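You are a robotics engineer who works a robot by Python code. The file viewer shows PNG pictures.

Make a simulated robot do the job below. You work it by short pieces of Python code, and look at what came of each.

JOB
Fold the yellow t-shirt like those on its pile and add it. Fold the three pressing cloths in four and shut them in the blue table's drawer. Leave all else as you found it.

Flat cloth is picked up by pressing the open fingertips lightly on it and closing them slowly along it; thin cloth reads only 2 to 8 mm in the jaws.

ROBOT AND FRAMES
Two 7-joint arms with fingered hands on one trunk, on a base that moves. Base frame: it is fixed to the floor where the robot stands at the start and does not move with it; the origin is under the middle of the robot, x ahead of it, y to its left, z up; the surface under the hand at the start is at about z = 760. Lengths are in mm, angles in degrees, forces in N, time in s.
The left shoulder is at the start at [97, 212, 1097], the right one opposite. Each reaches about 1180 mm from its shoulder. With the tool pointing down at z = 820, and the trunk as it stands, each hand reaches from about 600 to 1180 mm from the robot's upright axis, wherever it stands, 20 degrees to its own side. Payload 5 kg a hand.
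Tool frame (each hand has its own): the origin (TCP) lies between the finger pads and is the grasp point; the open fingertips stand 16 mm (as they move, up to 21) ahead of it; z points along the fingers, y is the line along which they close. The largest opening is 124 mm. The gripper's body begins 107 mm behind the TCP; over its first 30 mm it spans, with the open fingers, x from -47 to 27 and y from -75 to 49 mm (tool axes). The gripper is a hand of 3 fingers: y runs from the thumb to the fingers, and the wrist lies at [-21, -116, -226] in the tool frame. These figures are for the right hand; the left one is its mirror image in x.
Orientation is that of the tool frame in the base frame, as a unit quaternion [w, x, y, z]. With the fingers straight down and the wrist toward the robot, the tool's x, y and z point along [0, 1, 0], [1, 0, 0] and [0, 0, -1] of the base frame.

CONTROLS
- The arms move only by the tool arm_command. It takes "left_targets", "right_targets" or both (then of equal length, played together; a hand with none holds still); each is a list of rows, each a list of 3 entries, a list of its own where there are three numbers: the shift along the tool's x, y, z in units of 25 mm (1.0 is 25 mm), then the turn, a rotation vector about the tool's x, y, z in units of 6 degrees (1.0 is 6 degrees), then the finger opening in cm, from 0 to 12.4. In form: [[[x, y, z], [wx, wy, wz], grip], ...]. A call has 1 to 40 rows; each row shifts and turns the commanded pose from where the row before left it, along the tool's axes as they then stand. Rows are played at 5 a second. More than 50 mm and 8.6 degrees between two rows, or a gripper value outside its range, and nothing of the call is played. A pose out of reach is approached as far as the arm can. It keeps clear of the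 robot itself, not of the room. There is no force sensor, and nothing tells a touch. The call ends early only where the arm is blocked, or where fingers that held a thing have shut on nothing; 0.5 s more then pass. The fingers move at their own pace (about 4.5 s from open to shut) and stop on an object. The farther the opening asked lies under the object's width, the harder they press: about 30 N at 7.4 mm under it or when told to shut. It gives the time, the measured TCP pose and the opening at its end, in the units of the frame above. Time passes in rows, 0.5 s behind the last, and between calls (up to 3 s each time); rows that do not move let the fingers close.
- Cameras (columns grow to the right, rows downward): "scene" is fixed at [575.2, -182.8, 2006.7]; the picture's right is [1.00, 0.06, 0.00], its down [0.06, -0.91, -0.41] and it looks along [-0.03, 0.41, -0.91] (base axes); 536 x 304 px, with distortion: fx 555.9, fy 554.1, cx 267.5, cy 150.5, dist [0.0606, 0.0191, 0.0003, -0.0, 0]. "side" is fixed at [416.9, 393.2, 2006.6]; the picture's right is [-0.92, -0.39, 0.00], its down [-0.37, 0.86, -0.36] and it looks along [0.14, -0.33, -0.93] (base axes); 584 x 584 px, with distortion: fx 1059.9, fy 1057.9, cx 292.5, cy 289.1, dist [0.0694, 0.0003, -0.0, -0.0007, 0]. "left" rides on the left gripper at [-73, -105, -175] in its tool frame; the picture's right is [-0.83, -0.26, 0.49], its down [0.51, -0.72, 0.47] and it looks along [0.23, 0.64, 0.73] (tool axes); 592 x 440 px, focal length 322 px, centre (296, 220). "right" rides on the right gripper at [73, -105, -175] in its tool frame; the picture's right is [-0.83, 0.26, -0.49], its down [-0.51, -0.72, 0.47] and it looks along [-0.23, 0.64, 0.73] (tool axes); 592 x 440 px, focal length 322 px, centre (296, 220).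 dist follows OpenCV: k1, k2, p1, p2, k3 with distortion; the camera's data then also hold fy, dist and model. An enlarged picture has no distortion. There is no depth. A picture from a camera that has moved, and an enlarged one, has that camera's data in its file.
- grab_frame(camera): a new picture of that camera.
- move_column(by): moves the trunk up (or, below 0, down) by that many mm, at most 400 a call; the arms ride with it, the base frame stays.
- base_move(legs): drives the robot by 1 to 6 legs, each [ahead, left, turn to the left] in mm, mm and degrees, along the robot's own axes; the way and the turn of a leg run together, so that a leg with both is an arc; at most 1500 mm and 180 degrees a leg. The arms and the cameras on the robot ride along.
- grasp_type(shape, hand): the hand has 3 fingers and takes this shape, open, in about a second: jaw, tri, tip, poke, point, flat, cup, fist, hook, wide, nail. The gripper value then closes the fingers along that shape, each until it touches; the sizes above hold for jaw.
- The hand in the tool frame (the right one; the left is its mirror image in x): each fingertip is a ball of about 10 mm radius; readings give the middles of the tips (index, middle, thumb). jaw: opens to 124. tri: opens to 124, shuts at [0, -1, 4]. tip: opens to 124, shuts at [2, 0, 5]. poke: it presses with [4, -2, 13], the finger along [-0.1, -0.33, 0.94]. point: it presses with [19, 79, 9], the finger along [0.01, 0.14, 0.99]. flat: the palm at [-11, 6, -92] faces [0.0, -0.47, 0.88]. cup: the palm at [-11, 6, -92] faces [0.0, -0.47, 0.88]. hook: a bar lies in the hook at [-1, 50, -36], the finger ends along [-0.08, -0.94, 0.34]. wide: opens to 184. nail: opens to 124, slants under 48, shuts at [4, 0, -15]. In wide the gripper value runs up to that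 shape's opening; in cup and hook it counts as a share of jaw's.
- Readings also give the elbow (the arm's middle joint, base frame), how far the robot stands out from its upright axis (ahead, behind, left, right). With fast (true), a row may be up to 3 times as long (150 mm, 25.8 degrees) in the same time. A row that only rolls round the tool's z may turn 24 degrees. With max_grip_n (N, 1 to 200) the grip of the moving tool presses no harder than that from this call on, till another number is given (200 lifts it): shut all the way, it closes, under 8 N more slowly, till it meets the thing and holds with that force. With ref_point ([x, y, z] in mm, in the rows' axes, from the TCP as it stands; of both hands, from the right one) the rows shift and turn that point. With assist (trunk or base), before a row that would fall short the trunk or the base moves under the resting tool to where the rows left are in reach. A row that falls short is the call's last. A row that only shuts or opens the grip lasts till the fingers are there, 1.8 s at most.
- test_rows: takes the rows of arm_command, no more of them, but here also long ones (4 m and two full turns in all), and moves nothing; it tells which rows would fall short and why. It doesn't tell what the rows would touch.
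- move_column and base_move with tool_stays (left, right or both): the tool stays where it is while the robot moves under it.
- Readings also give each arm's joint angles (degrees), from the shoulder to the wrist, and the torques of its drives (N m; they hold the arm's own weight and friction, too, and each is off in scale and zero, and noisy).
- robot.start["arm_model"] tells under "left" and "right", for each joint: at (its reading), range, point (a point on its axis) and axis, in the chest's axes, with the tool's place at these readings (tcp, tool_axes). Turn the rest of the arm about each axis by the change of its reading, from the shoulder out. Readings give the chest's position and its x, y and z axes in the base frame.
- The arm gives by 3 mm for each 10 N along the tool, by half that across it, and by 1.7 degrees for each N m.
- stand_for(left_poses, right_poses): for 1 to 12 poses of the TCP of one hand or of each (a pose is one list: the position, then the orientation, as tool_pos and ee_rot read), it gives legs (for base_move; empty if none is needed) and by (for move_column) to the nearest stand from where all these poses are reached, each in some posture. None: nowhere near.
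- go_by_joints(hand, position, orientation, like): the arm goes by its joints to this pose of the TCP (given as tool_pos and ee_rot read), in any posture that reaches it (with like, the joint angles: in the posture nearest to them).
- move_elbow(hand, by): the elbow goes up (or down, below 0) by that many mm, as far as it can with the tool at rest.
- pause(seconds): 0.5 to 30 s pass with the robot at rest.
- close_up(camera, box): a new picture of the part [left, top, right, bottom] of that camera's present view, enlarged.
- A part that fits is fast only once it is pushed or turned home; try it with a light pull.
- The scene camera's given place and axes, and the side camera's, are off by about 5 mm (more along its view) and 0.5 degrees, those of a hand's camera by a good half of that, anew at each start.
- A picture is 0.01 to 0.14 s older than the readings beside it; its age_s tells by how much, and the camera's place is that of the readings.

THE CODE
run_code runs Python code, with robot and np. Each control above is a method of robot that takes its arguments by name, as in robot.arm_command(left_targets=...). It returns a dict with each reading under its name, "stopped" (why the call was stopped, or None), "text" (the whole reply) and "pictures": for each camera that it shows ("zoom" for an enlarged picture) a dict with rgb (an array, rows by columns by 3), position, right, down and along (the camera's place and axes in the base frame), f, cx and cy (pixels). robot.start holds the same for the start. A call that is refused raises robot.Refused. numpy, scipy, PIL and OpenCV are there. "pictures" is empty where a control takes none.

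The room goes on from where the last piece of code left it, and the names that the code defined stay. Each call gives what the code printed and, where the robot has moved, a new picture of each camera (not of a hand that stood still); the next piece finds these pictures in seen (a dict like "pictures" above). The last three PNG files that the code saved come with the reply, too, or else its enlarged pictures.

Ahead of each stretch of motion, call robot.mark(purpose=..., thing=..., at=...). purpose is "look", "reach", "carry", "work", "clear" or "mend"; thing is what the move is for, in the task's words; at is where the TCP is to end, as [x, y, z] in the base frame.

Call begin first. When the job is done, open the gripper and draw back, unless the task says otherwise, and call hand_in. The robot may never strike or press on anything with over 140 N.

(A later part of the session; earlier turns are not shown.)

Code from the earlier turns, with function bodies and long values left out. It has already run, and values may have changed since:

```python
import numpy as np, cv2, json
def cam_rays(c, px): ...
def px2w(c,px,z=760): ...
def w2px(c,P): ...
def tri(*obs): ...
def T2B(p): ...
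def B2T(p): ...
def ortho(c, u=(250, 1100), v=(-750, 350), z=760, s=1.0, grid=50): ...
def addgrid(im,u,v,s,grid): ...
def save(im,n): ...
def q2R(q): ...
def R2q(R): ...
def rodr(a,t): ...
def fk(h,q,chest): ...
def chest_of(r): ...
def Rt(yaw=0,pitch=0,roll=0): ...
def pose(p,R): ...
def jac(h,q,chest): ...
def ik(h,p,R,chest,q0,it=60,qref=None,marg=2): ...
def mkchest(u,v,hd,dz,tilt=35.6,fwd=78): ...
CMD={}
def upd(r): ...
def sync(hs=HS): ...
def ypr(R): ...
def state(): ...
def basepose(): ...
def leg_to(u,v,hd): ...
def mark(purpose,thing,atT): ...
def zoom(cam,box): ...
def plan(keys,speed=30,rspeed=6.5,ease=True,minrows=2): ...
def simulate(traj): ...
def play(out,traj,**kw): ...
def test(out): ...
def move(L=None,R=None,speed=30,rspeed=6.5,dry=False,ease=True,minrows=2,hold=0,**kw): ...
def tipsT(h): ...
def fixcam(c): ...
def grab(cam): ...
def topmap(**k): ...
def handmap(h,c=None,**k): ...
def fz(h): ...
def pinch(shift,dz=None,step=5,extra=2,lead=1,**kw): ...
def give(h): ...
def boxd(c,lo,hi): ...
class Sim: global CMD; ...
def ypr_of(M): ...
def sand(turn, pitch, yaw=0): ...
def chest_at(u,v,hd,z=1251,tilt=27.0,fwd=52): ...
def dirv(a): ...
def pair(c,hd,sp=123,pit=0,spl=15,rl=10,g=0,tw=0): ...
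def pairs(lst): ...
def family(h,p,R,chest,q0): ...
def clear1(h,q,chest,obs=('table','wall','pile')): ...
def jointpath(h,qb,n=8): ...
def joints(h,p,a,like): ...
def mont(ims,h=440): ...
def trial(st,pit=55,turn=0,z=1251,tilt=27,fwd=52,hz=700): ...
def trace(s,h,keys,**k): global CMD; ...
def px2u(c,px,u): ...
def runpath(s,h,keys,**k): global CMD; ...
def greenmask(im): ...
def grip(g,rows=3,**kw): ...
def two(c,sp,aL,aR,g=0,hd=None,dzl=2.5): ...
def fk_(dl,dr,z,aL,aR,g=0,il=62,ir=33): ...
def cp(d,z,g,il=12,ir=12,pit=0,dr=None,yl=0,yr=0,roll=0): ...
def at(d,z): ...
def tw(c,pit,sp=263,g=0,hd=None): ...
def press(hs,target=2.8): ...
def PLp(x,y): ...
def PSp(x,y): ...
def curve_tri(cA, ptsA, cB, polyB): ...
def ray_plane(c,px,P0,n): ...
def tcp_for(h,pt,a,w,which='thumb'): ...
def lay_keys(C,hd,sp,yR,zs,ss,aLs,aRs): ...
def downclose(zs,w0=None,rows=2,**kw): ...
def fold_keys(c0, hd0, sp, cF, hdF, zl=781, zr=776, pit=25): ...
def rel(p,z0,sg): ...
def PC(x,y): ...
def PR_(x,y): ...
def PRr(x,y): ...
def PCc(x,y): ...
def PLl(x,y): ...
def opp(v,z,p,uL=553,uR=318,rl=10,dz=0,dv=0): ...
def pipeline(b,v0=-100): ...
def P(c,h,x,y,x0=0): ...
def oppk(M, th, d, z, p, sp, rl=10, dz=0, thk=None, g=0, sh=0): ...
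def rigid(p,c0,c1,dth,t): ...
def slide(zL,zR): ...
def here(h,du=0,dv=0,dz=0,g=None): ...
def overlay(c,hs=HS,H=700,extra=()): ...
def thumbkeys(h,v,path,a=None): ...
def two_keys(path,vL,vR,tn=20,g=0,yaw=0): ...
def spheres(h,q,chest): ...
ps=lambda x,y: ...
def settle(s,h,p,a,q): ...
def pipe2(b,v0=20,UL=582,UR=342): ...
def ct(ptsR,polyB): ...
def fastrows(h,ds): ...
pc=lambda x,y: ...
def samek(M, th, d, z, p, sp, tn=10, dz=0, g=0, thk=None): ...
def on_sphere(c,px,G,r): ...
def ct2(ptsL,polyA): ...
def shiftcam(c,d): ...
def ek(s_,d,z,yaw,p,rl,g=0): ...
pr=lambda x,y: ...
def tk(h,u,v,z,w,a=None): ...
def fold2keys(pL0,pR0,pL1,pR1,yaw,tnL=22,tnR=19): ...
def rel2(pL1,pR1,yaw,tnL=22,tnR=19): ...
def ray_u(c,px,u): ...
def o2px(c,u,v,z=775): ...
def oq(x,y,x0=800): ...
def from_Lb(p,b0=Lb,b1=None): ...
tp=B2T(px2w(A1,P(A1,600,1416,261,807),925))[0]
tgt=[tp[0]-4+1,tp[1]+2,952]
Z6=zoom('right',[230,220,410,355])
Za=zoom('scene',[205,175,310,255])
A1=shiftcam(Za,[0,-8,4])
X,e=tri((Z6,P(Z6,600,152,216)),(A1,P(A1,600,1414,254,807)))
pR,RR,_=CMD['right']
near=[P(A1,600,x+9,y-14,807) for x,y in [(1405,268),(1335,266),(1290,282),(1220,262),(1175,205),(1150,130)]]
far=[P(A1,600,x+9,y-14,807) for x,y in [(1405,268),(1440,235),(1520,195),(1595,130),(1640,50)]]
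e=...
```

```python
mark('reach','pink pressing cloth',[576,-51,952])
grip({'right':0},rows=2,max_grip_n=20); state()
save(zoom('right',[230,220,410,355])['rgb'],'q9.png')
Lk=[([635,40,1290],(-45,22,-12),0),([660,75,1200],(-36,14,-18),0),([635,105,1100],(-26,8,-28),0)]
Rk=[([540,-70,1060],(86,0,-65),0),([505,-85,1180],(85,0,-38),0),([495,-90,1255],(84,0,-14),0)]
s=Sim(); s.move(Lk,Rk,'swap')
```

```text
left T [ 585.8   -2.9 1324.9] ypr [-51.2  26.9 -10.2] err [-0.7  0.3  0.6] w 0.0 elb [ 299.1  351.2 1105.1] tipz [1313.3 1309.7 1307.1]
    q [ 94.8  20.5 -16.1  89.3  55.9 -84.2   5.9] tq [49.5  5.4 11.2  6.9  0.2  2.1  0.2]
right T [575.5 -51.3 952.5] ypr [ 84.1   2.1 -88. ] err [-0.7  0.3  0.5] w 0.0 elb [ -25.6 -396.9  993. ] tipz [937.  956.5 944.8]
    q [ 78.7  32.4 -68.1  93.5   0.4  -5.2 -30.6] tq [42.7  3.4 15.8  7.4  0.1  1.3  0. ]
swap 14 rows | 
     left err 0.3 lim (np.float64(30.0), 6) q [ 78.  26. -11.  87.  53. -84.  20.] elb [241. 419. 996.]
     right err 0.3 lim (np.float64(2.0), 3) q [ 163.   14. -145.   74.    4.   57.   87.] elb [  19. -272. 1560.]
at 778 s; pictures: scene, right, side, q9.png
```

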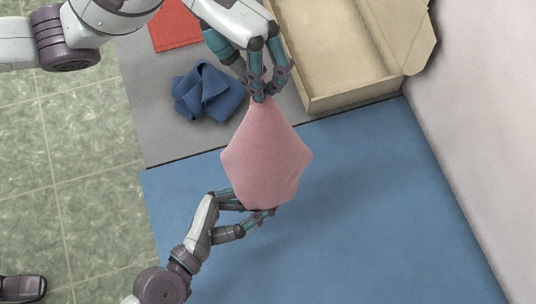

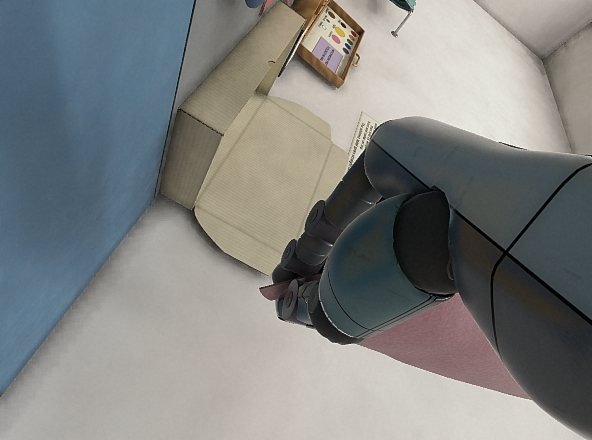

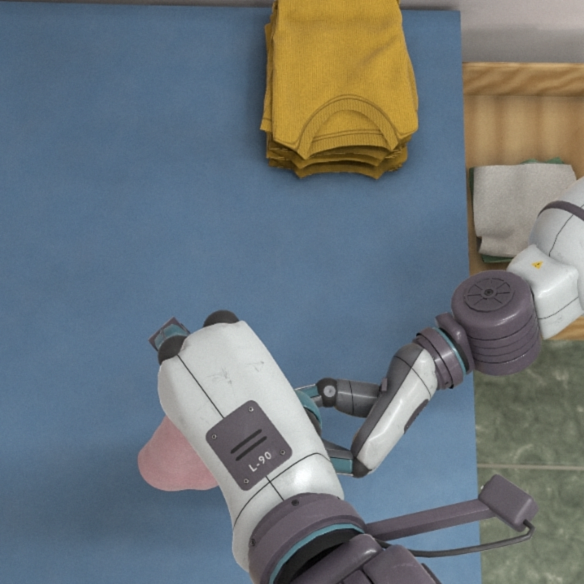

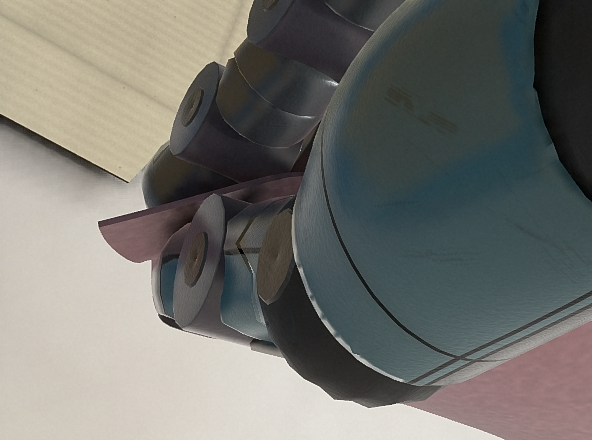

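```python
for angs in [[(68,0,-76),(55,0,-45),(70,0,-12)],[(62,0,-70),(58,0,-35),(80,0,-12)],[(60,-5,-75),(45,0,-45),(60,0,-12)]]:
    s=Sim()
    pos=[[555,-62,1030],[520,-80,1160],[495,-90,1255]]
    for i in range(3): s.move([Lk[i]],[(pos[i],angs[i],0)],str(angs[i]),ease=False)
    print()
```

```text
(68, 0, -76) 4 rows | 
     left err 0.3 lim (np.float64(30.0), 6) q [ 95.  23. -16.  83.  54. -85.   5.] elb [ 299.  369. 1109.]
     right err 0.0 lim (np.float64(38.0), 4) q [ 85.  31. -67. 106.   9. -40. -25.] elb [   4. -398. 1030.]
(55, 0, -45) 6 rows | 
     left err 0.2 lim (np.float64(30.0), 6) q [ 90.  24. -16.  81.  53. -85.  10.] elb [ 284.  388. 1073.]
     right err 0.0 lim (np.float64(36.0), 4) q [103.  28. -60. 104.  47. -71. -19.] elb [  66. -394. 1154.]
(70, 0, -12) 6 rows | 
     left err 0.3 lim (np.float64(30.0), 6) q [ 78.  26. -11.  87.  53. -84.  20.] elb [241. 419. 996.]
     right err 0.0 lim (np.float64(27.0), 6) q [113.  22. -51.  78.  90. -88. -37.] elb [ 104. -360. 1233.]

(62, 0, -70) 5 rows | 
     left err 0.2 lim (np.float64(30.0), 6) q [ 95.  23. -16.  83.  54. -85.   5.] elb [ 299.  369. 1109.]
     right err 0.0 lim (np.float64(39.0), 4) q [ 86.  29. -66. 105.  11. -50. -22.] elb [  22. -383. 1034.]
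(58, 0, -35) 6 rows | 
     left err 0.2 lim (np.float64(30.0), 6) q [ 90.  24. -16.  81.  53. -85.  10.] elb [ 284.  388. 1073.]
     right err 0.0 lim (np.float64(38.0), 4) q [104.  27. -58.  98.  60. -72. -24.] elb [  72. -389. 1161.]
(80, 0, -12) 5 rows | 
     left err 0.0 lim (np.float64(30.0), 6) q [ 78.  26. -11.  87.  53. -84.  20.] elb [241. 419. 996.]
     right err 0.0 lim (np.float64(24.0), 6) q [113.  21. -51.  74.  95. -91. -48.] elb [ 111. -351. 1237.]

(60, -5, -75) 5 rows | 
     left err 0.2 lim (np.float64(30.0), 6) q [ 95.  23. -16.  83.  54. -85.   5.] elb [ 299.  369. 1109.]
     right err 0.0 lim (np.float64(39.0), 4) q [ 79.  23. -60. 105.  -1. -57. -26.] elb [  22. -340.  983.]
(45, 0, -45) 6 rows | 
     left err 0.2 lim (np.float64(30.0), 6) q [ 90.  24. -16.  81.  53. -85.  10.] elb [ 284.  388. 1073.]
     right err 0.0 lim (np.float64(29.0), 6) q [ 92.  18. -46. 103.  31. -86. -21.] elb [  93. -323. 1074.]
(60, 0, -12) 6 rows | 
     left err 0.3 lim (np.float64(30.0), 6) q [ 78.  26. -11.  87.  53. -84.  20.] elb [241. 419. 996.]
     right err 0.0 lim (np.float64(14.0), 6) q [ 103.   13.  -32.   82.   68. -101.  -30.] elb [ 134. -300. 1160.]
at 778 s; pictures: none, as the robot has not moved
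```

```python
Rk=[([555,-62,1030],(62,0,-70),0),([520,-80,1160],(58,0,-35),0),([495,-90,1255],(80,0,-12),0)]
mark('work','pink pressing cloth',[495,-90,1255])
move(Lk,Rk,speed=22,rspeed=6); state()
save(mont([grab('left')['rgb'],zoom('scene',[150,60,380,280])['rgb']],560),'r1.png')
```

```text
left T [ 634.8  105.5 1099.5] ypr [-26.2   7.9 -28.2] err [-0.2  0.5 -0.5] w 0.0 elb [241.5 419.5 994.9] tipz [1090.9 1078.5 1083.5]
    q [ 77.6  26.3 -10.7  87.   52.8 -84.   20.1] tq [46.4  9.9 11.2  9.1  0.3  1.7  0.1]
right T [ 493.7  -89.4 1255.7] ypr [ 79.9   0.3 -12.1] err [-1.3  0.6  0.7] w 0.0 elb [ 119.9 -337.3 1216.1] tipz [1239.8 1243.5 1241.8]
    q [110.6  18.7 -44.9  74.   90.2 -95.2 -47.3] tq [52.7 -0.8 13.1  3.6  0.6  1.4  0.2]
at 783 s; pictures: scene, right, left, side, r1.png
```

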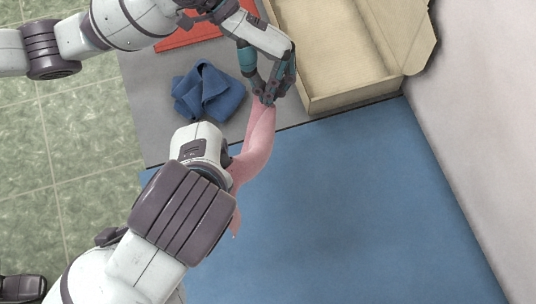

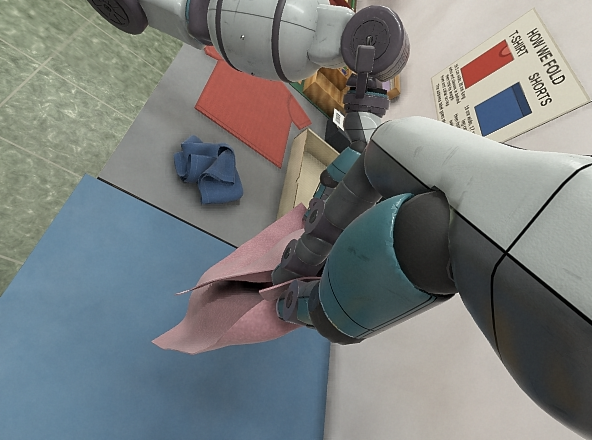

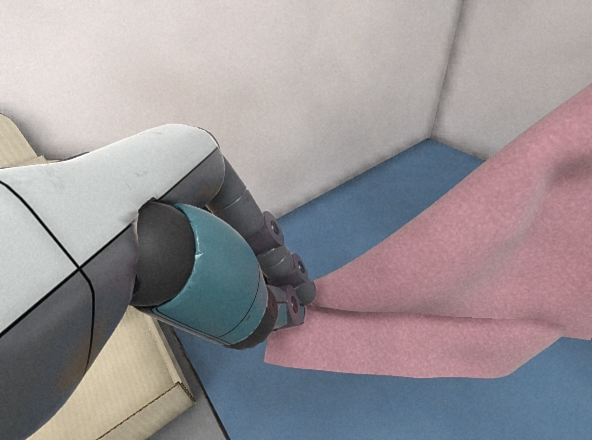

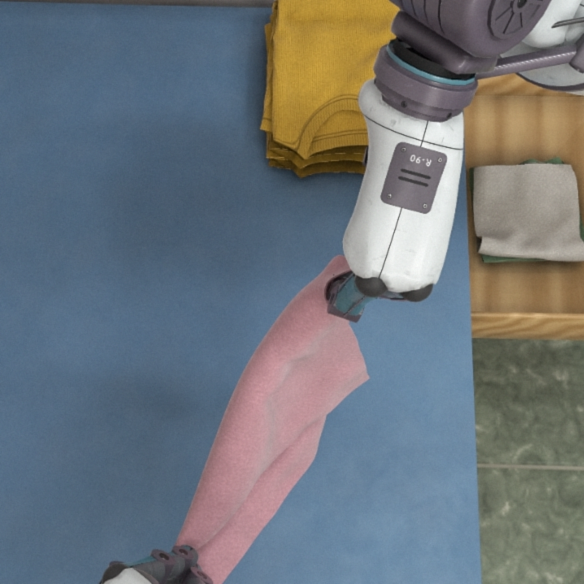

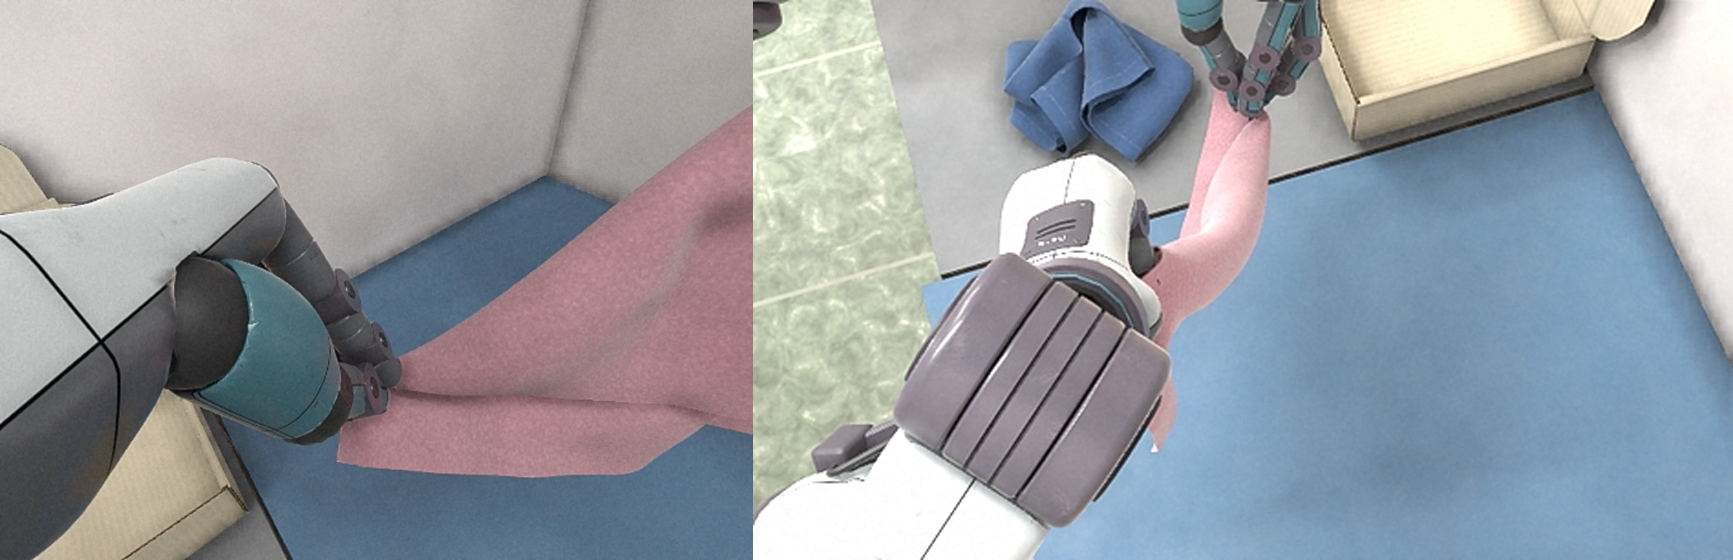

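```python
Lk=[([590,62,1015],(-20,5,-40),0),([578,70,1003],(-16,4,-46),26),([510,120,995],(-4,0,-64),32)]
s=Sim(); s.move(Lk,None,'rel')
mark('clear','pink pressing cloth',[510,120,995])
move(Lk,None,speed=[22,4,22]); state()
```

```text
rel 10 rows | 
     left err 0.3 lim (np.float64(32.0), 6) q [ 45.  18.   8. 109.  58. -70.  42.] elb [ 54. 422. 823.]
left T [510.6 120.9 995.2] ypr [ -4.2   0.4 -64. ] err [0.6 0.9 0.2] w 31.2 elb [ 54.3 423.  823. ] tipz [990.6 968.2 984.3]
    q [ 45.3  18.3   8.4 109.1  57.7 -69.7  42. ] tq [31.2 11.9  6.8 10.5  0.8  1.7 -0.1]
right T [ 493.7  -89.4 1255.8] ypr [ 79.7   0.1 -12.1] err [-1.3  0.6  0.8] w 0.0 elb [ 119.9 -337.3 1216.1] tipz [1239.9 1243.6 1242. ]
    q [110.6  18.7 -45.   74.1  90.2 -95.1 -47.2] tq [52.7 -0.3 12.4  3.2  0.7  1.3  0.2]
at 788 s; pictures: scene, left, side
```

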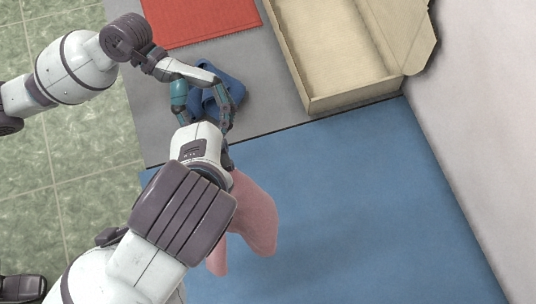

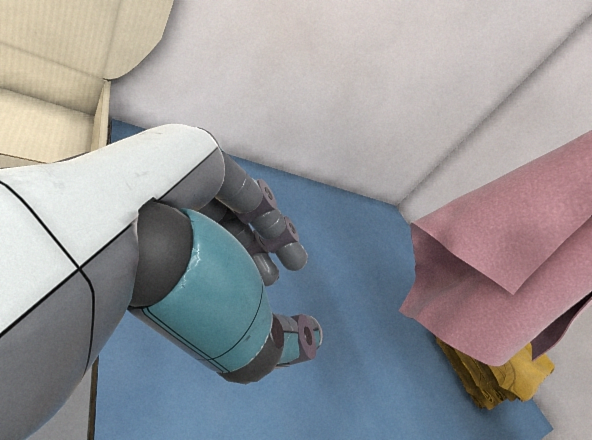

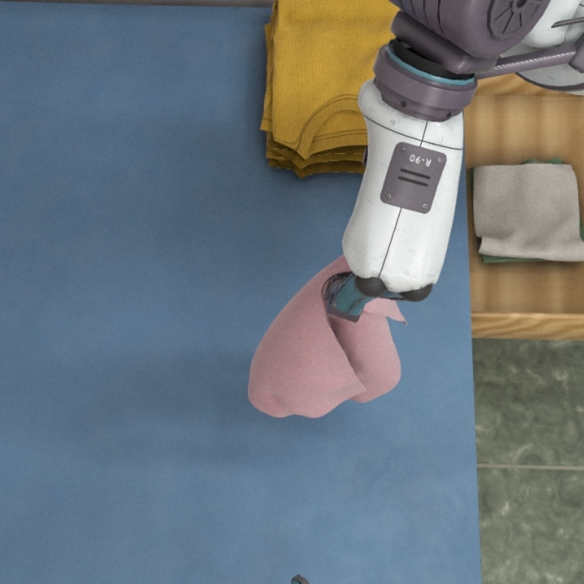

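```python
cl=grab('left');cr=grab('right');Zs=zoom('side',[270,220,450,440])
save(mont([cl['rgb'],Zs['rgb']],600),'r2.png'); save(mont([zoom('right',[100,200,380,410])['rgb'],zoom('scene',[150,130,310,290])['rgb']],560),'r3.png')
```

```text
at 792 s; pictures: r2.png, r3.png
```

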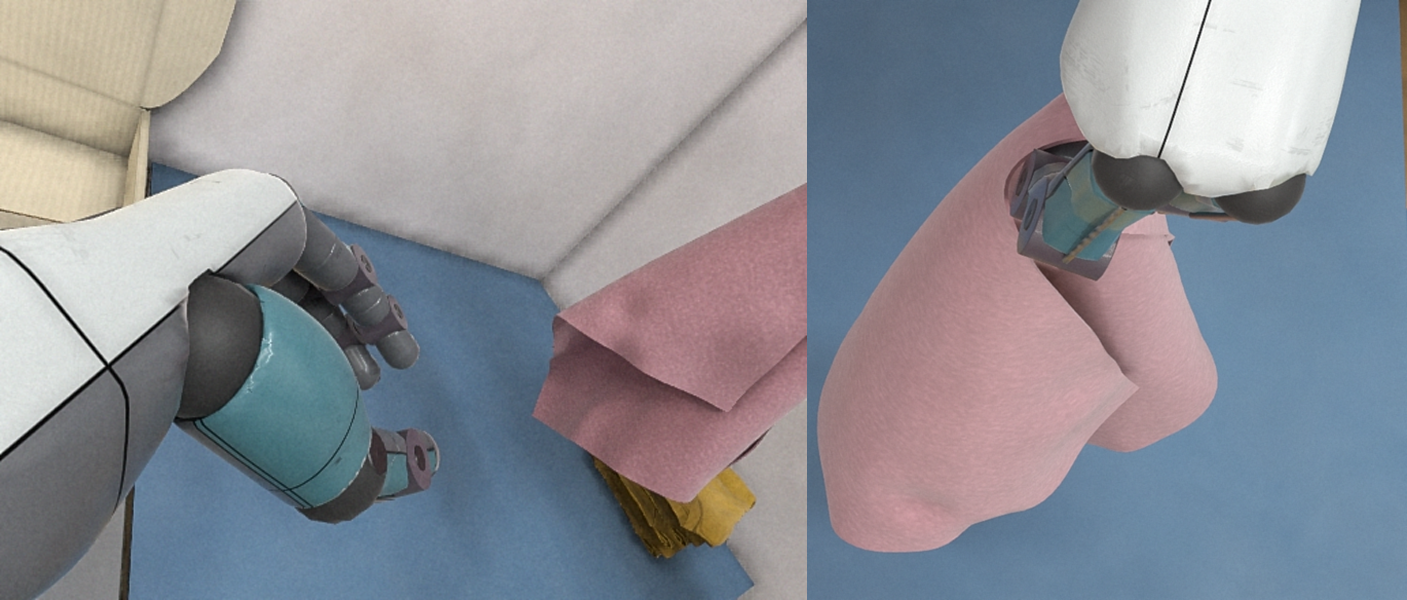

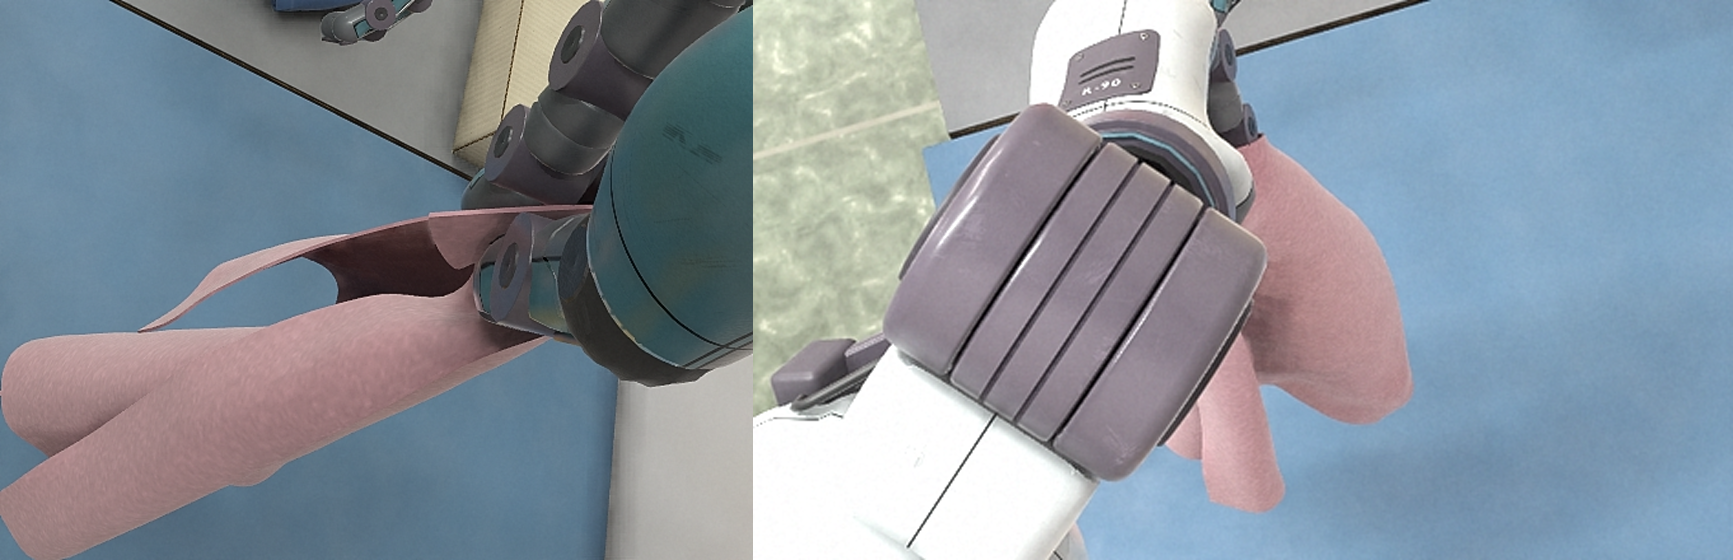

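```python
Zl=zoom('left',[390,170,590,380]); Zs=zoom('side',[290,290,430,430]); Zr=zoom('right',[100,240,300,390])
save(mont([Zl['rgb'],Zs['rgb']],700),'r4.png'); save(Zr['rgb'],'r5.png'); print(Zl['rgb'].shape,Zs['rgb'].shape)
```

```text
(440, 592, 3) (584, 584, 3)
at 795 s; pictures: r4.png, r5.png
```

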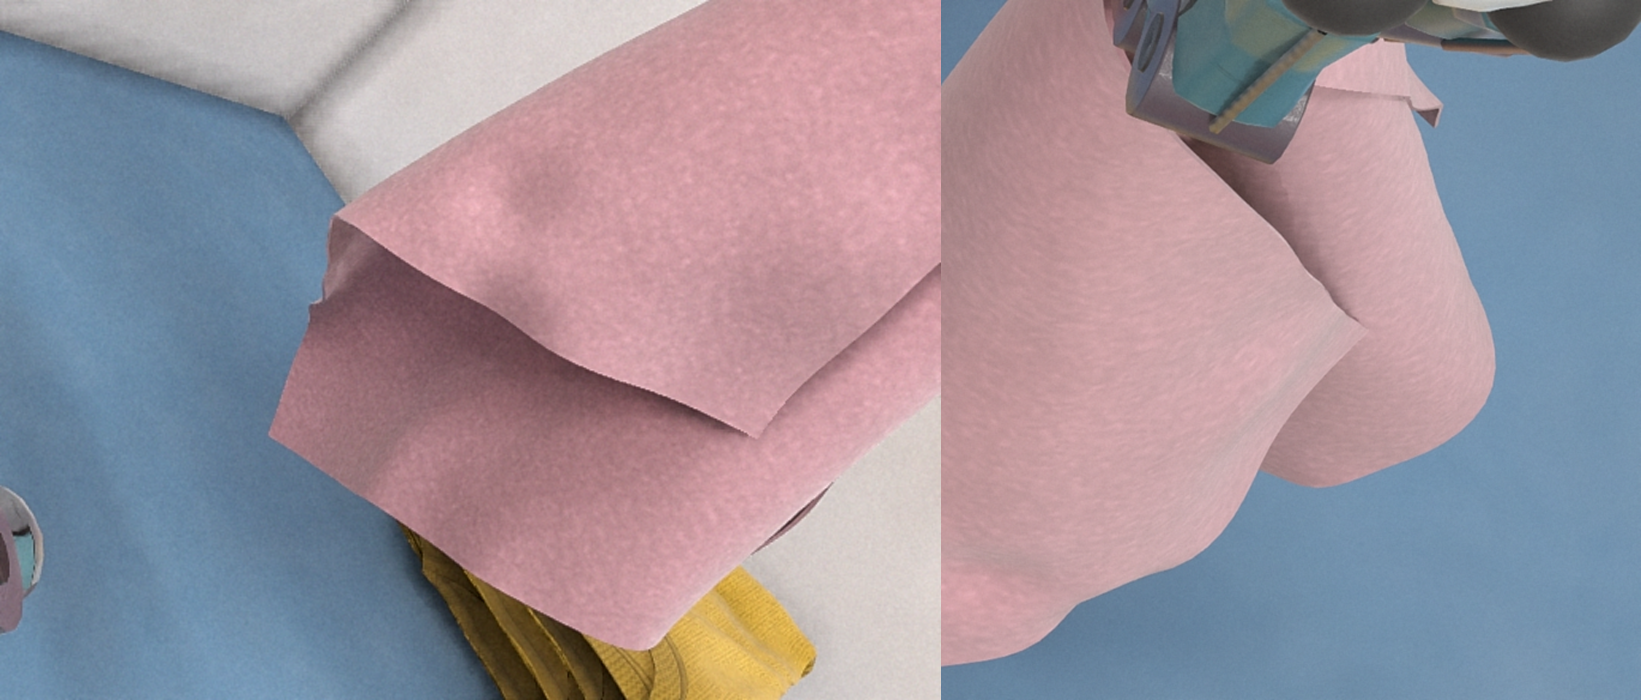

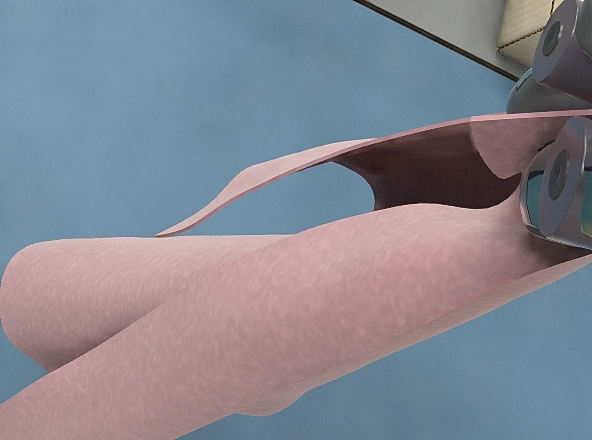

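```python
S1=shiftcam(fixcam(Zs),[0,-8,6])
X,e=tri((Zl,P(Zl,700,757,437)),(S1,P(S1,700,1368,327,941))); print('corner L+S',B2T(X).round(),e)
X2,e=tri((Zl,P(Zl,700,757,437)),(Zr,(156,236))); print('corner L+R',B2T(X2).round(),e)
up=[P(S1,700,x,y,941) for x,y in [(1368,327),(1335,300),(1290,245),(1220,178),(1180,135)]]
lo=[P(S1,700,x,y,941) for x,y in [(1368,327),(1310,390),(1265,455),(1230,520),(1180,565),(1080,602),(1030,650),(945,665)]]
for Xx,e in curve_tri(Zl,[P(Zl,700,*p) for p in [(800,385),(870,325),(938,265)]],S1,up): print('up',Xx.round(),e)
for Xx,e in curve_tri(Zl,[P(Zl,700,*p) for p in [(690,407),(600,375),(510,322),(420,268),(340,218)]],S1,lo): print('lo',Xx.round(),e)
fl=[P(S1,700,x,y,941) for x,y in [(1262,470),(1320,487),(1420,455),(1475,420),(1495,370)]]
for Xx,e in curve_tri(Zl,[P(Zl,700,*p) for p in [(520,585),(600,630),(650,648)]],S1,fl): print('flute',Xx.round(),e)
print('pinch',B2T(CMD['right'][0]), np.linalg.norm(X-CMD['right'][0]))
```

```text
corner L+S [ 467.  -97. 1052.] [1.8, 1.8]
corner L+R [ 466.  -90. 1054.] [2.7, 2.7]
up [ 469.  -91. 1070.] [0.2, 0.2]
up [ 472.  -84. 1092.] [0.0, 0.0]
up [ 474.  -79. 1112.] [0.0, 0.0]
lo [ 477.  -87. 1046.] [0.0, 0.0]
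lo [ 491.  -66. 1040.] [0.0, 0.0]
lo [ 511.  -50. 1034.] [0.1, 0.1]
lo [ 534.  -37. 1028.] [0.1, 0.1]
lo [ 553.  -33. 1021.] [6.4, 6.4]
flute [461. -91. 974.] [0.1, 0.1]
flute [443. -98. 984.] [0.1, 0.1]
flute [ 436. -108.  989.] [2.0, 2.0]
pinch [ 495.  -90. 1255.] 205.42656586404408
at 795 s; pictures: none, as the robot has not moved
```

```python
Rk=[([530,-80,1250],(35,0,5),0),([560,-70,1250],(-15,0,20),0)]
Lk=[([495,85,1000],(18,0,-66),32),([480,45,1010],(38,0,-68),32)]
s=Sim(); s.move(Lk,Rk,'turn'); s.move([([560,-50,1060],(42,0,-70),30)],None,'in')
```

```text
turn 17 rows | 
     left err 0.3 lim (np.float64(12.0), 2) q [ 37. -11.  -0. 126. -11. -63.  72.] elb [-76. 201. 786.]
     right err 0.2 lim (np.float64(20.0), 6) q [110.  19. -51.  82.  57. -88.  55.] elb [ 117. -339. 1208.]
in 6 rows | 
     left err 0.2 lim (np.float64(4.0), 2) q [ 50. -19.  -2. 111. -25. -59.  79.] elb [-10. 112. 840.]
at 795 s; pictures: none, as the robot has not moved
```

```python
Rk=[([530,-80,1250],(28,0,5),0),([555,-65,1250],(-30,0,20),0)]
Lk=[([502,98,1000],(8,0,-66),32),([500,70,1010],(20,0,-68),32)]
s=Sim(); s.move(Lk,Rk,'turn'); s.move([([560,-40,1060],(24,0,-70),30)],None,'in')
mark('reach','pink pressing cloth',[555,-40,1055])
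move(Lk,Rk,speed=20,rspeed=5.5); state()
```

```text
turn 20 rows | 
     left err 0.2 lim (np.float64(23.0), 4) q [ 41.   3.   5. 121.  21. -65.  63.] elb [-11. 309. 786.]
     right err 0.2 lim (np.float64(20.0), 6) q [111.  18. -53.  86.  49. -95.  72.] elb [ 123. -331. 1212.]
in 6 rows | 
     left err 0.2 lim (np.float64(16.0), 2) q [ 52.  -7.  -1. 111.   5. -63.  68.] elb [ 44. 205. 825.]
left T [ 499.6   70.3 1010.5] ypr [ 20.   -0.3 -68. ] err [-0.4  0.3  0.5] w 31.2 elb [  8.  385.5 796.9] tipz [1006.4  983.2  999.9]
    q [ 40.3  12.8  -1.2 121.4  21.7 -61.1  73.3] tq [28.   7.7  6.5 10.8 -0.1  2.2 -0.1]
right T [ 553.7  -65.1 1250.8] ypr [-30.   -0.1  20. ] err [-1.3 -0.1  0.8] w 0.0 elb [ 124.3 -329.4 1209. ] tipz [1240.3 1231.  1235.6]
    q [110.1  18.  -52.3  86.2  48.4 -95.   71.3] tq [52.3 -1.7 15.   3.  -0.7  1.4  0.2]
at 800 s; pictures: scene, right, left, side
```

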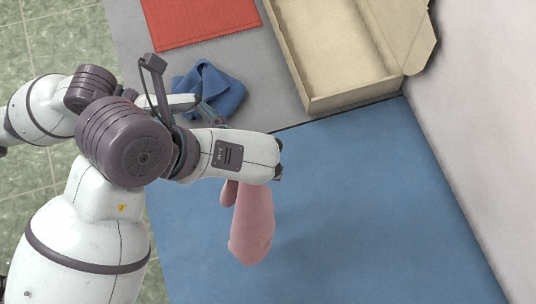

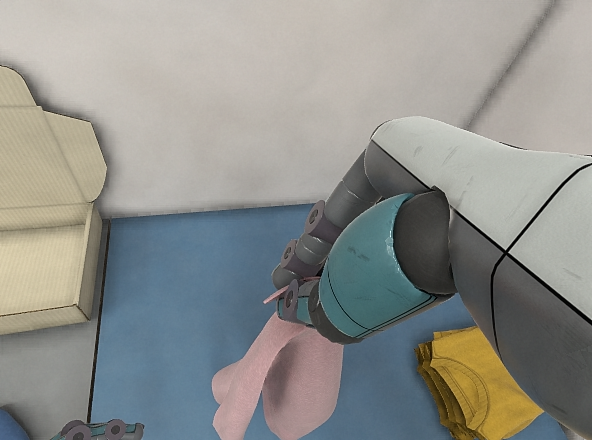

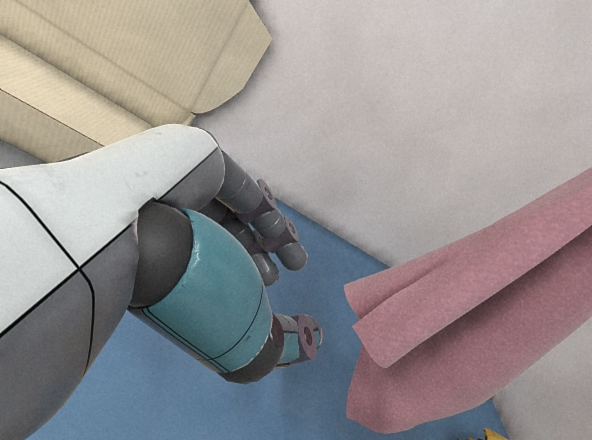

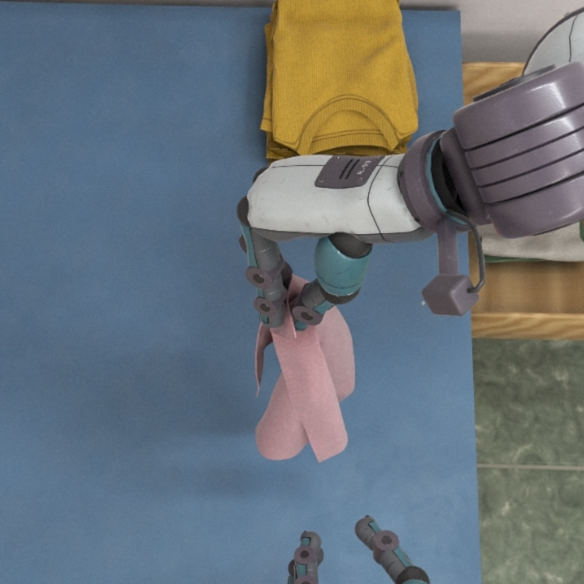

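```python
cl=grab('left');cr=grab('right');Zs=zoom('side',[200,290,400,490]);Za=zoom('scene',[170,110,330,270])
save(mont([cl['rgb'],Zs['rgb']],640),'r2.png'); save(mont([cr['rgb'],Za['rgb']],560),'r3.png')
```

```text
at 803 s; pictures: r2.png, r3.png
```

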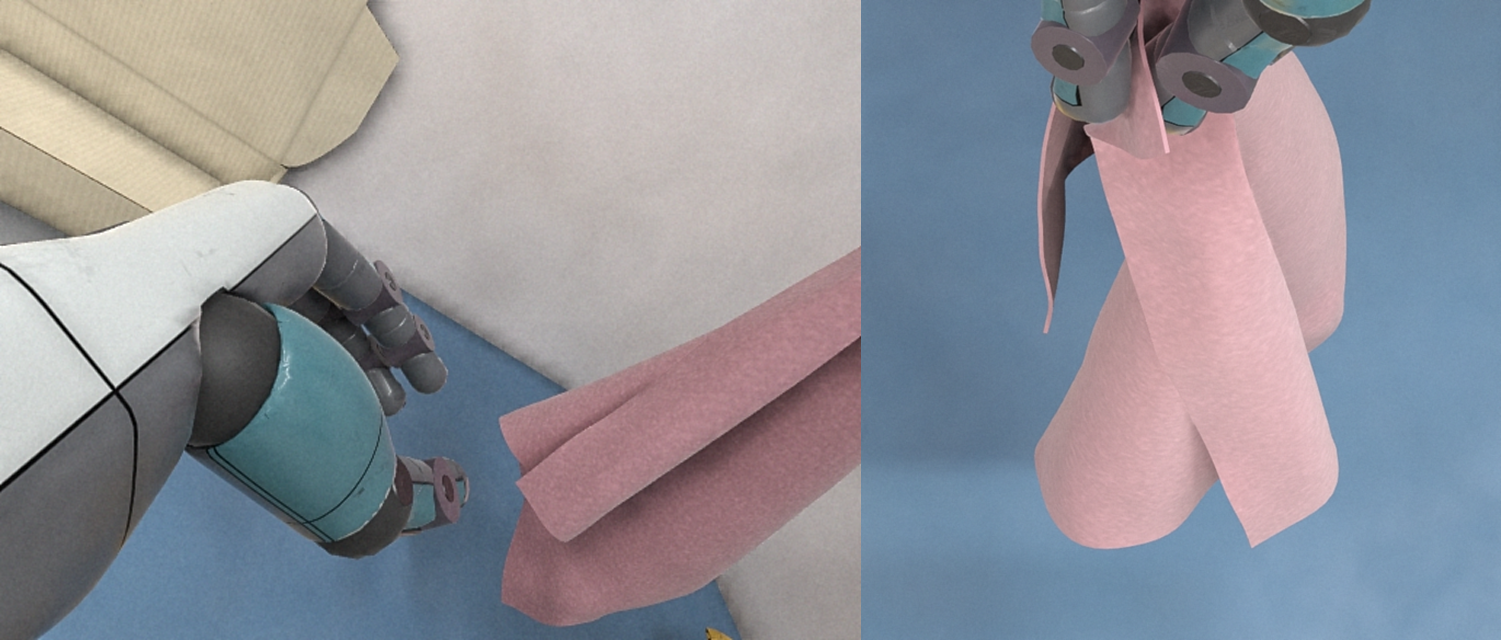

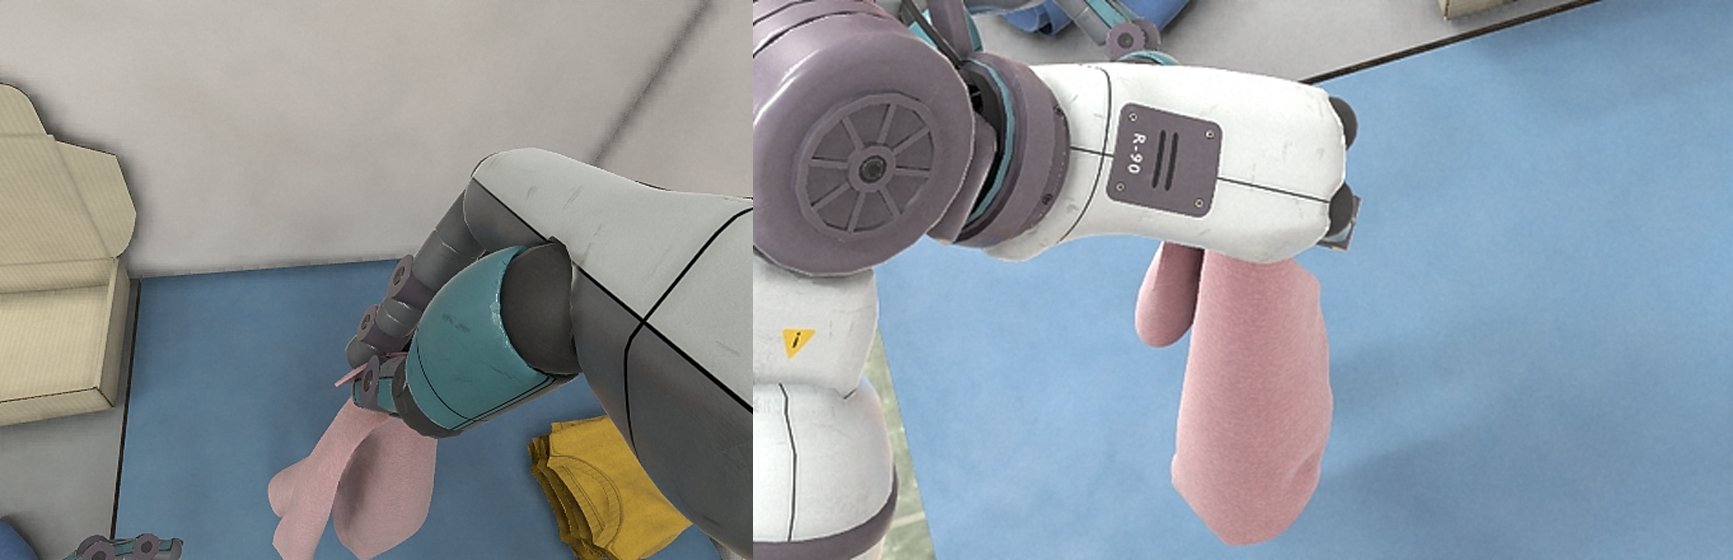

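```python
S1=shiftcam(fixcam(Zs),[0,-8,6]); G=B2T(CMD['right'][0])+[0,-4,6]
for r_ in (205,220,235): print(r_,on_sphere(S1,P(S1,640,1045,333,861),G,r_).round())
def zpl(c,px,z): return B2T(px2w(c,px,z))[0].round()
print('flute outline');
for px in [(1125,262),(1085,360),(1040,440),(1036,470),(1060,540),(1100,548)]: print(px,[zpl(S1,P(S1,640,*px,861),z) for z in (1060,1020,980)])
fl=[P(S1,640,x,y,861) for x,y in [(1125,262),(1085,360),(1040,440),(1036,470),(1060,540),(1100,548),(1170,530),(1215,480)]]
for Xx,e in curve_tri(cl,[P(cl,640,*p) for p in [(500,420),(510,450),(520,470)]],S1,fl): print('flute',Xx.round(),e)
X,e=tri((cl,P(cl,640,516,484)),(S1,P(S1,640,1253,546,861))); print('A',B2T(X).round(),e,np.linalg.norm(B2T(X)-G))
print([t.round() for t in tipsT('left')]); save(overlay(shiftcam(fixcam(grab('side')),[0,-8,6]),['left'],800),'r6.png')
```

```text
205 [ 579.  -56. 1053.]
220 [ 579.  -60. 1038.]
235 [ 580.  -64. 1022.]
flute outline
(1125, 262) [array([ 556.,  -76., 1060.]), array([ 556.,  -87., 1020.]), array([557., -99., 980.])]
(1085, 360) [array([ 566.,  -46., 1060.]), array([ 568.,  -56., 1020.]), array([569., -67., 980.])]
(1040, 440) [array([ 578.,  -22., 1060.]), array([ 580.,  -32., 1020.]), array([582., -41., 980.])]
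(1036, 470) [array([ 579.,  -13., 1060.]), array([ 581.,  -22., 1020.]), array([583., -32., 980.])]
(1060, 540) [array([ 572.,    7., 1060.]), array([ 573.,   -2., 1020.]), array([574., -10., 980.])]
(1100, 548) [array([ 560.,    9., 1060.]), array([ 561.,    0., 1020.]), array([562.,  -8., 980.])]
flute [578. -21. 967.] [0.0, 0.0]
flute [542. -14. 979.] [0.0, 0.0]
flute [533. -24. 976.] [0.0, 0.0]
A [515. -10. 983.] [1.0, 1.0] 282.2332480814578
[array([ 526.,   71., 1016.]), array([524.,  81., 993.]), array([ 474.,   59., 1010.])]
at 803 s; pictures: r6.png
```

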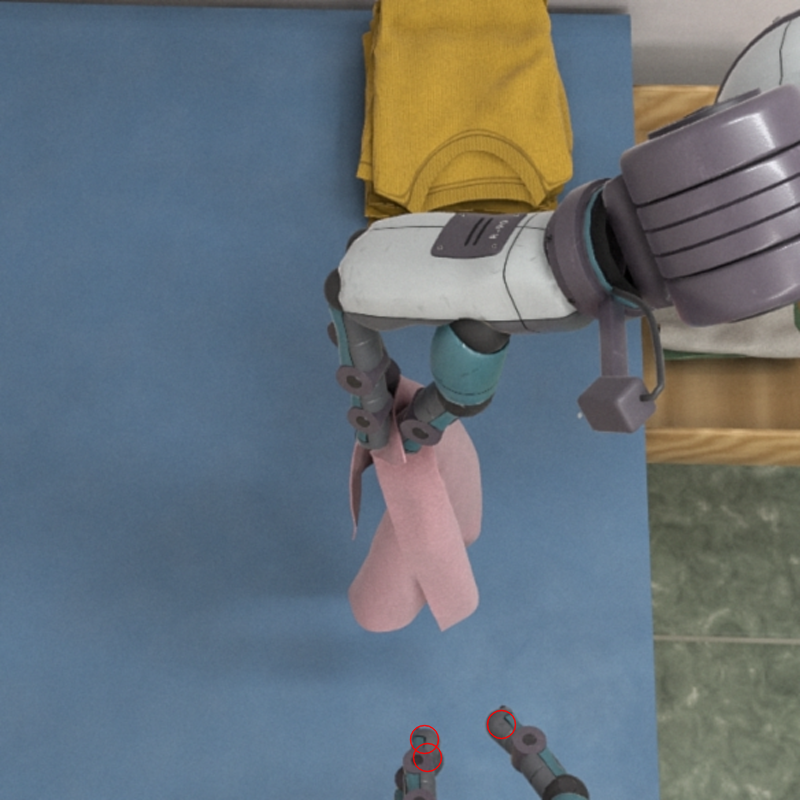

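```python
Lk=[([585,50,1040],(0,0,-70),28),([628,5,1056],(-18,0,-72),26)]
s=Sim(); s.move(Lk,None,'pre'); s.move([([595,-50,1058],(-12,0,-72),26),([590,-80,1058],(-5,0,-72),26)],None,'in')
mark('reach','pink pressing cloth',[590,-80,1058])
move(Lk,None,speed=22); state()
cl=grab('left'); px=w2px(cl,T2B([579,-60,1038]))[0]; print(px)
Zl=zoom('left',[270,220,490,400]); Zs=zoom('side',[190,310,370,500])
save(mont([Zl['rgb'],overlay(shiftcam(fixcam(Zs),[0,-8,6]),['left'],700)],700),'r7.png')
```

```text
pre 8 rows | 
     left err 0.0 lim (np.float64(25.0), 4) q [ 69.  21.  -9.  78.  79. -62.  31.] elb [202. 387. 933.]
in 5 rows | 
     left err 0.0 lim (np.float64(39.0), 2) q [ 63.  16. -14.  92.  53. -52.  55.] elb [165. 354. 891.]
left T [ 628.3    5.5 1055.9] ypr [-17.5  -0.6 -72.2] err [ 0.3  0.5 -0.1] w 26.4 elb [200.3 381.9 930.8] tipz [1052.9 1029.4 1044.5]
    q [ 68.9  20.   -8.1  77.4  78.1 -63.3  30.4] tq [46.5  9.6  9.3 11.3  0.9  1.5  0.1]
right T [ 554.   -64.7 1250.6] ypr [-30.   -0.1  19.9] err [-1.   0.3  0.6] w 0.0 elb [ 124.  -329.3 1210. ] tipz [1240.1 1230.8 1235.4]
    q [110.1  17.9 -52.3  86.1  48.3 -95.   71.1] tq [51.  -1.3 14.8  3.2 -0.7  1.5  0.1]
[359.1 343.8]
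at 805 s; pictures: scene, left, side, r7.png
```

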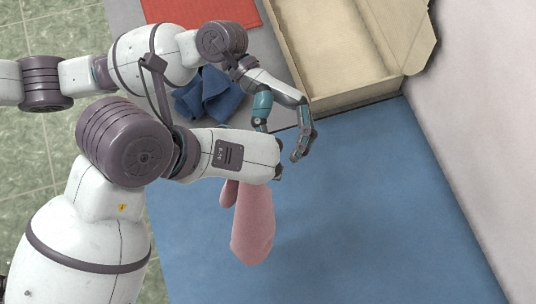

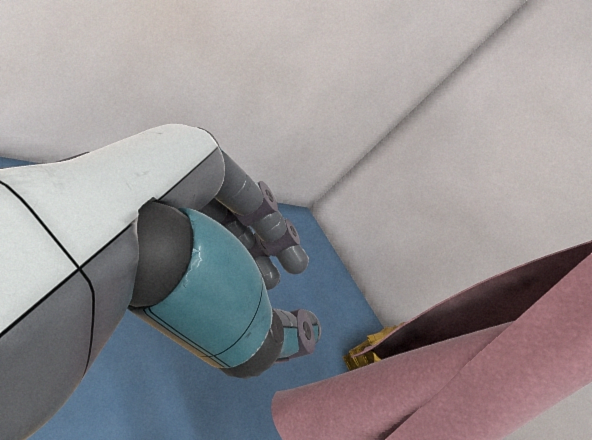

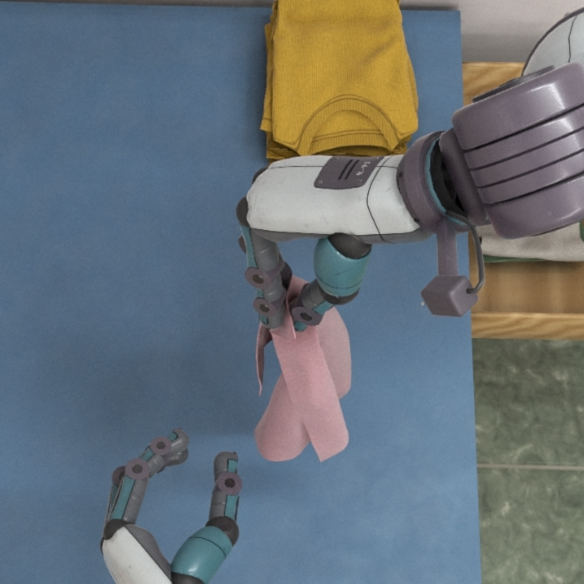

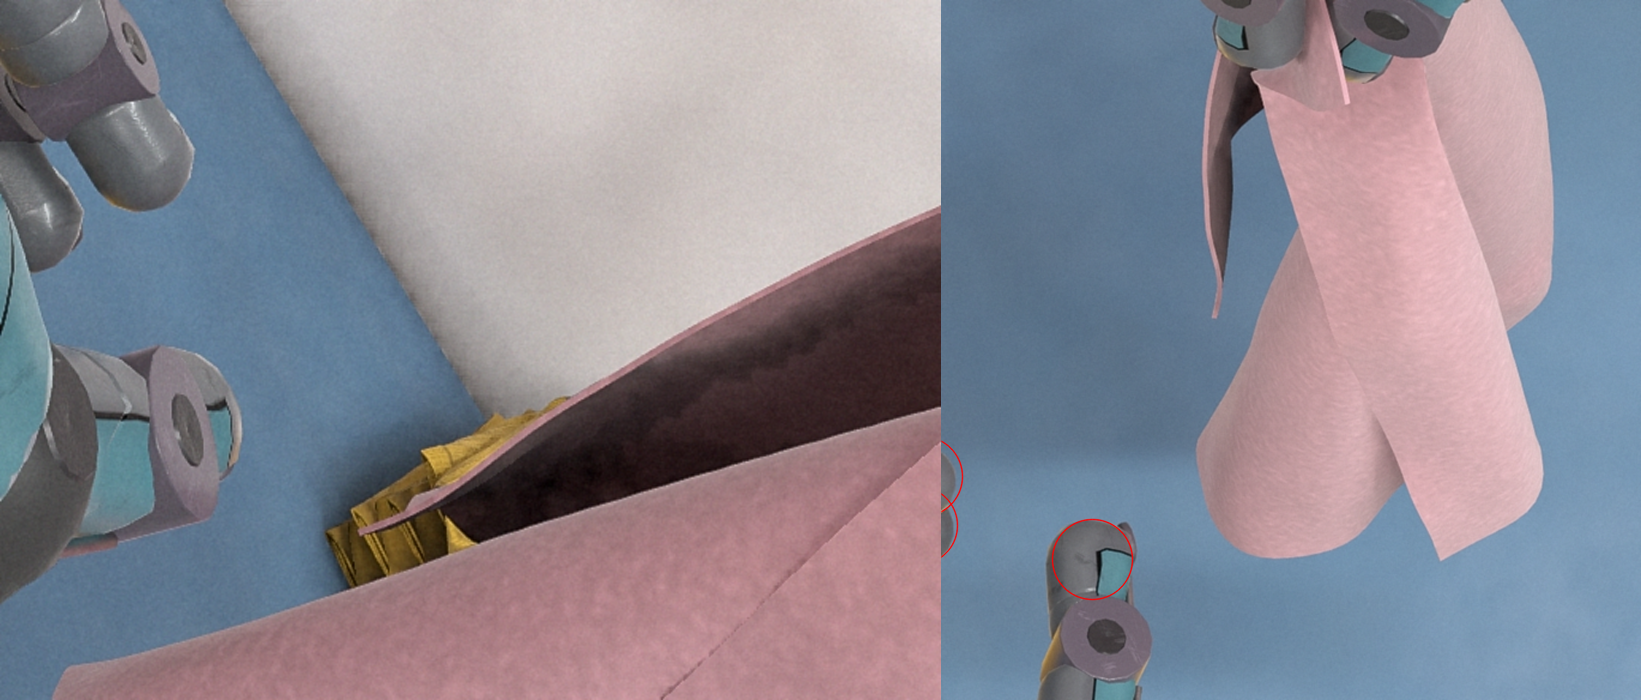

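```python
S1=shiftcam(fixcam(Zs),[0,-8,6])
X,e=tri((Zl,P(Zl,700,360,531)),(S1,P(S1,700,1214,318,941))); print('B',B2T(X).round(),e)
up=[P(S1,700,x,y,941) for x,y in [(1214,318),(1218,290),(1208,230),(1205,170),(1208,110),(1218,60)]]
for Xx,e in curve_tri(Zl,[P(Zl,700,*p) for p in [(430,502),(500,452),(570,400),(700,328),(820,265),(935,212)]],S1,up): print('up',Xx.round(),e)
for px in [(300,602),(480,542),(650,487),(800,445),(935,410)]:
    print('flute sil',[ray_plane(Zl,P(Zl,700,*px),[0,v,0],np.array([0,1.,0]))[0].round() for v in (-45,-65)])
print('lower edge',[ray_plane(Zl,P(Zl,700,440,511),[0,v,0],np.array([0,1.,0]))[0].round() for v in (-80,-100,-120)])
```

```text
B [ 576.  -61. 1026.] [2.0, 2.0]
up [ 574.  -60. 1044.] [2.4, 2.4]
up [ 574.  -57. 1064.] [1.3, 1.3]
up [ 575.  -52. 1084.] [0.2, 0.2]
up [ 574.  -44. 1113.] [0.1, 0.1]
up [ 573.  -36. 1136.] [0.3, 0.3]
up [ 572.  -31. 1154.] [0.8, 0.8]
flute sil [array([ 569.,  -45., 1015.]), array([ 568.,  -65., 1000.])]
flute sil [array([ 562.,  -45., 1057.]), array([ 561.,  -65., 1046.])]
flute sil [array([ 557.,  -45., 1090.]), array([ 555.,  -65., 1082.])]
flute sil [array([ 552.,  -45., 1115.]), array([ 550.,  -65., 1109.])]
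flute sil [array([ 548.,  -45., 1134.]), array([ 545.,  -65., 1130.])]
lower edge [array([ 569.,  -80., 1033.]), array([ 569., -100., 1021.]), array([ 569., -120., 1010.])]
at 805 s; pictures: none, as the robot has not moved
```

```python
a=(-14,0,-74)
Lk=[(tcp_for('left',p,a,26),a,26) for p in [[572,-12,1092],[564,-45,1100],[564,-72,1090],[565,-80,1047]]]
s=Sim(); s.move(Lk,None,'in')
mark('reach','pink pressing cloth',Lk[-1][0])
move(Lk,None,speed=11); state()
Zl=zoom('left',[230,210,450,390]); Zs=zoom('side',[190,310,370,500])
save(mont([Zl['rgb'],overlay(shiftcam(fixcam(Zs),[0,-8,6]),['left'],700)],700),'r7.png')
```

```text
in 7 rows | 
     left err 0.1 lim (np.float64(38.0), 2) q [ 65.  15. -12.  85.  67. -55.  41.] elb [174. 346. 899.]
left T [ 588.   -82.1 1047.3] ypr [-14.2   0.2 -73.8] err [-0.1  0.2 -0.7] w 26.4 elb [174.2 346.2 898.9] tipz [1044.6 1020.9 1035.9]
    q [ 65.   15.  -12.3  85.3  67.5 -55.5  41. ] tq [44.6  5.9  9.5 12.   0.8  1.8  0.1]
right T [ 554.   -64.9 1250.8] ypr [-30.   -0.1  19.9] err [-1.   0.1  0.8] w 0.0 elb [ 124.  -329.3 1210. ] tipz [1240.3 1231.  1235.6]
    q [110.1  17.9 -52.3  86.1  48.3 -95.   71.1] tq [51.  -1.  14.7  3.5 -0.6  1.5  0.1]
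at 810 s; pictures: scene, left, side, r7.png
```

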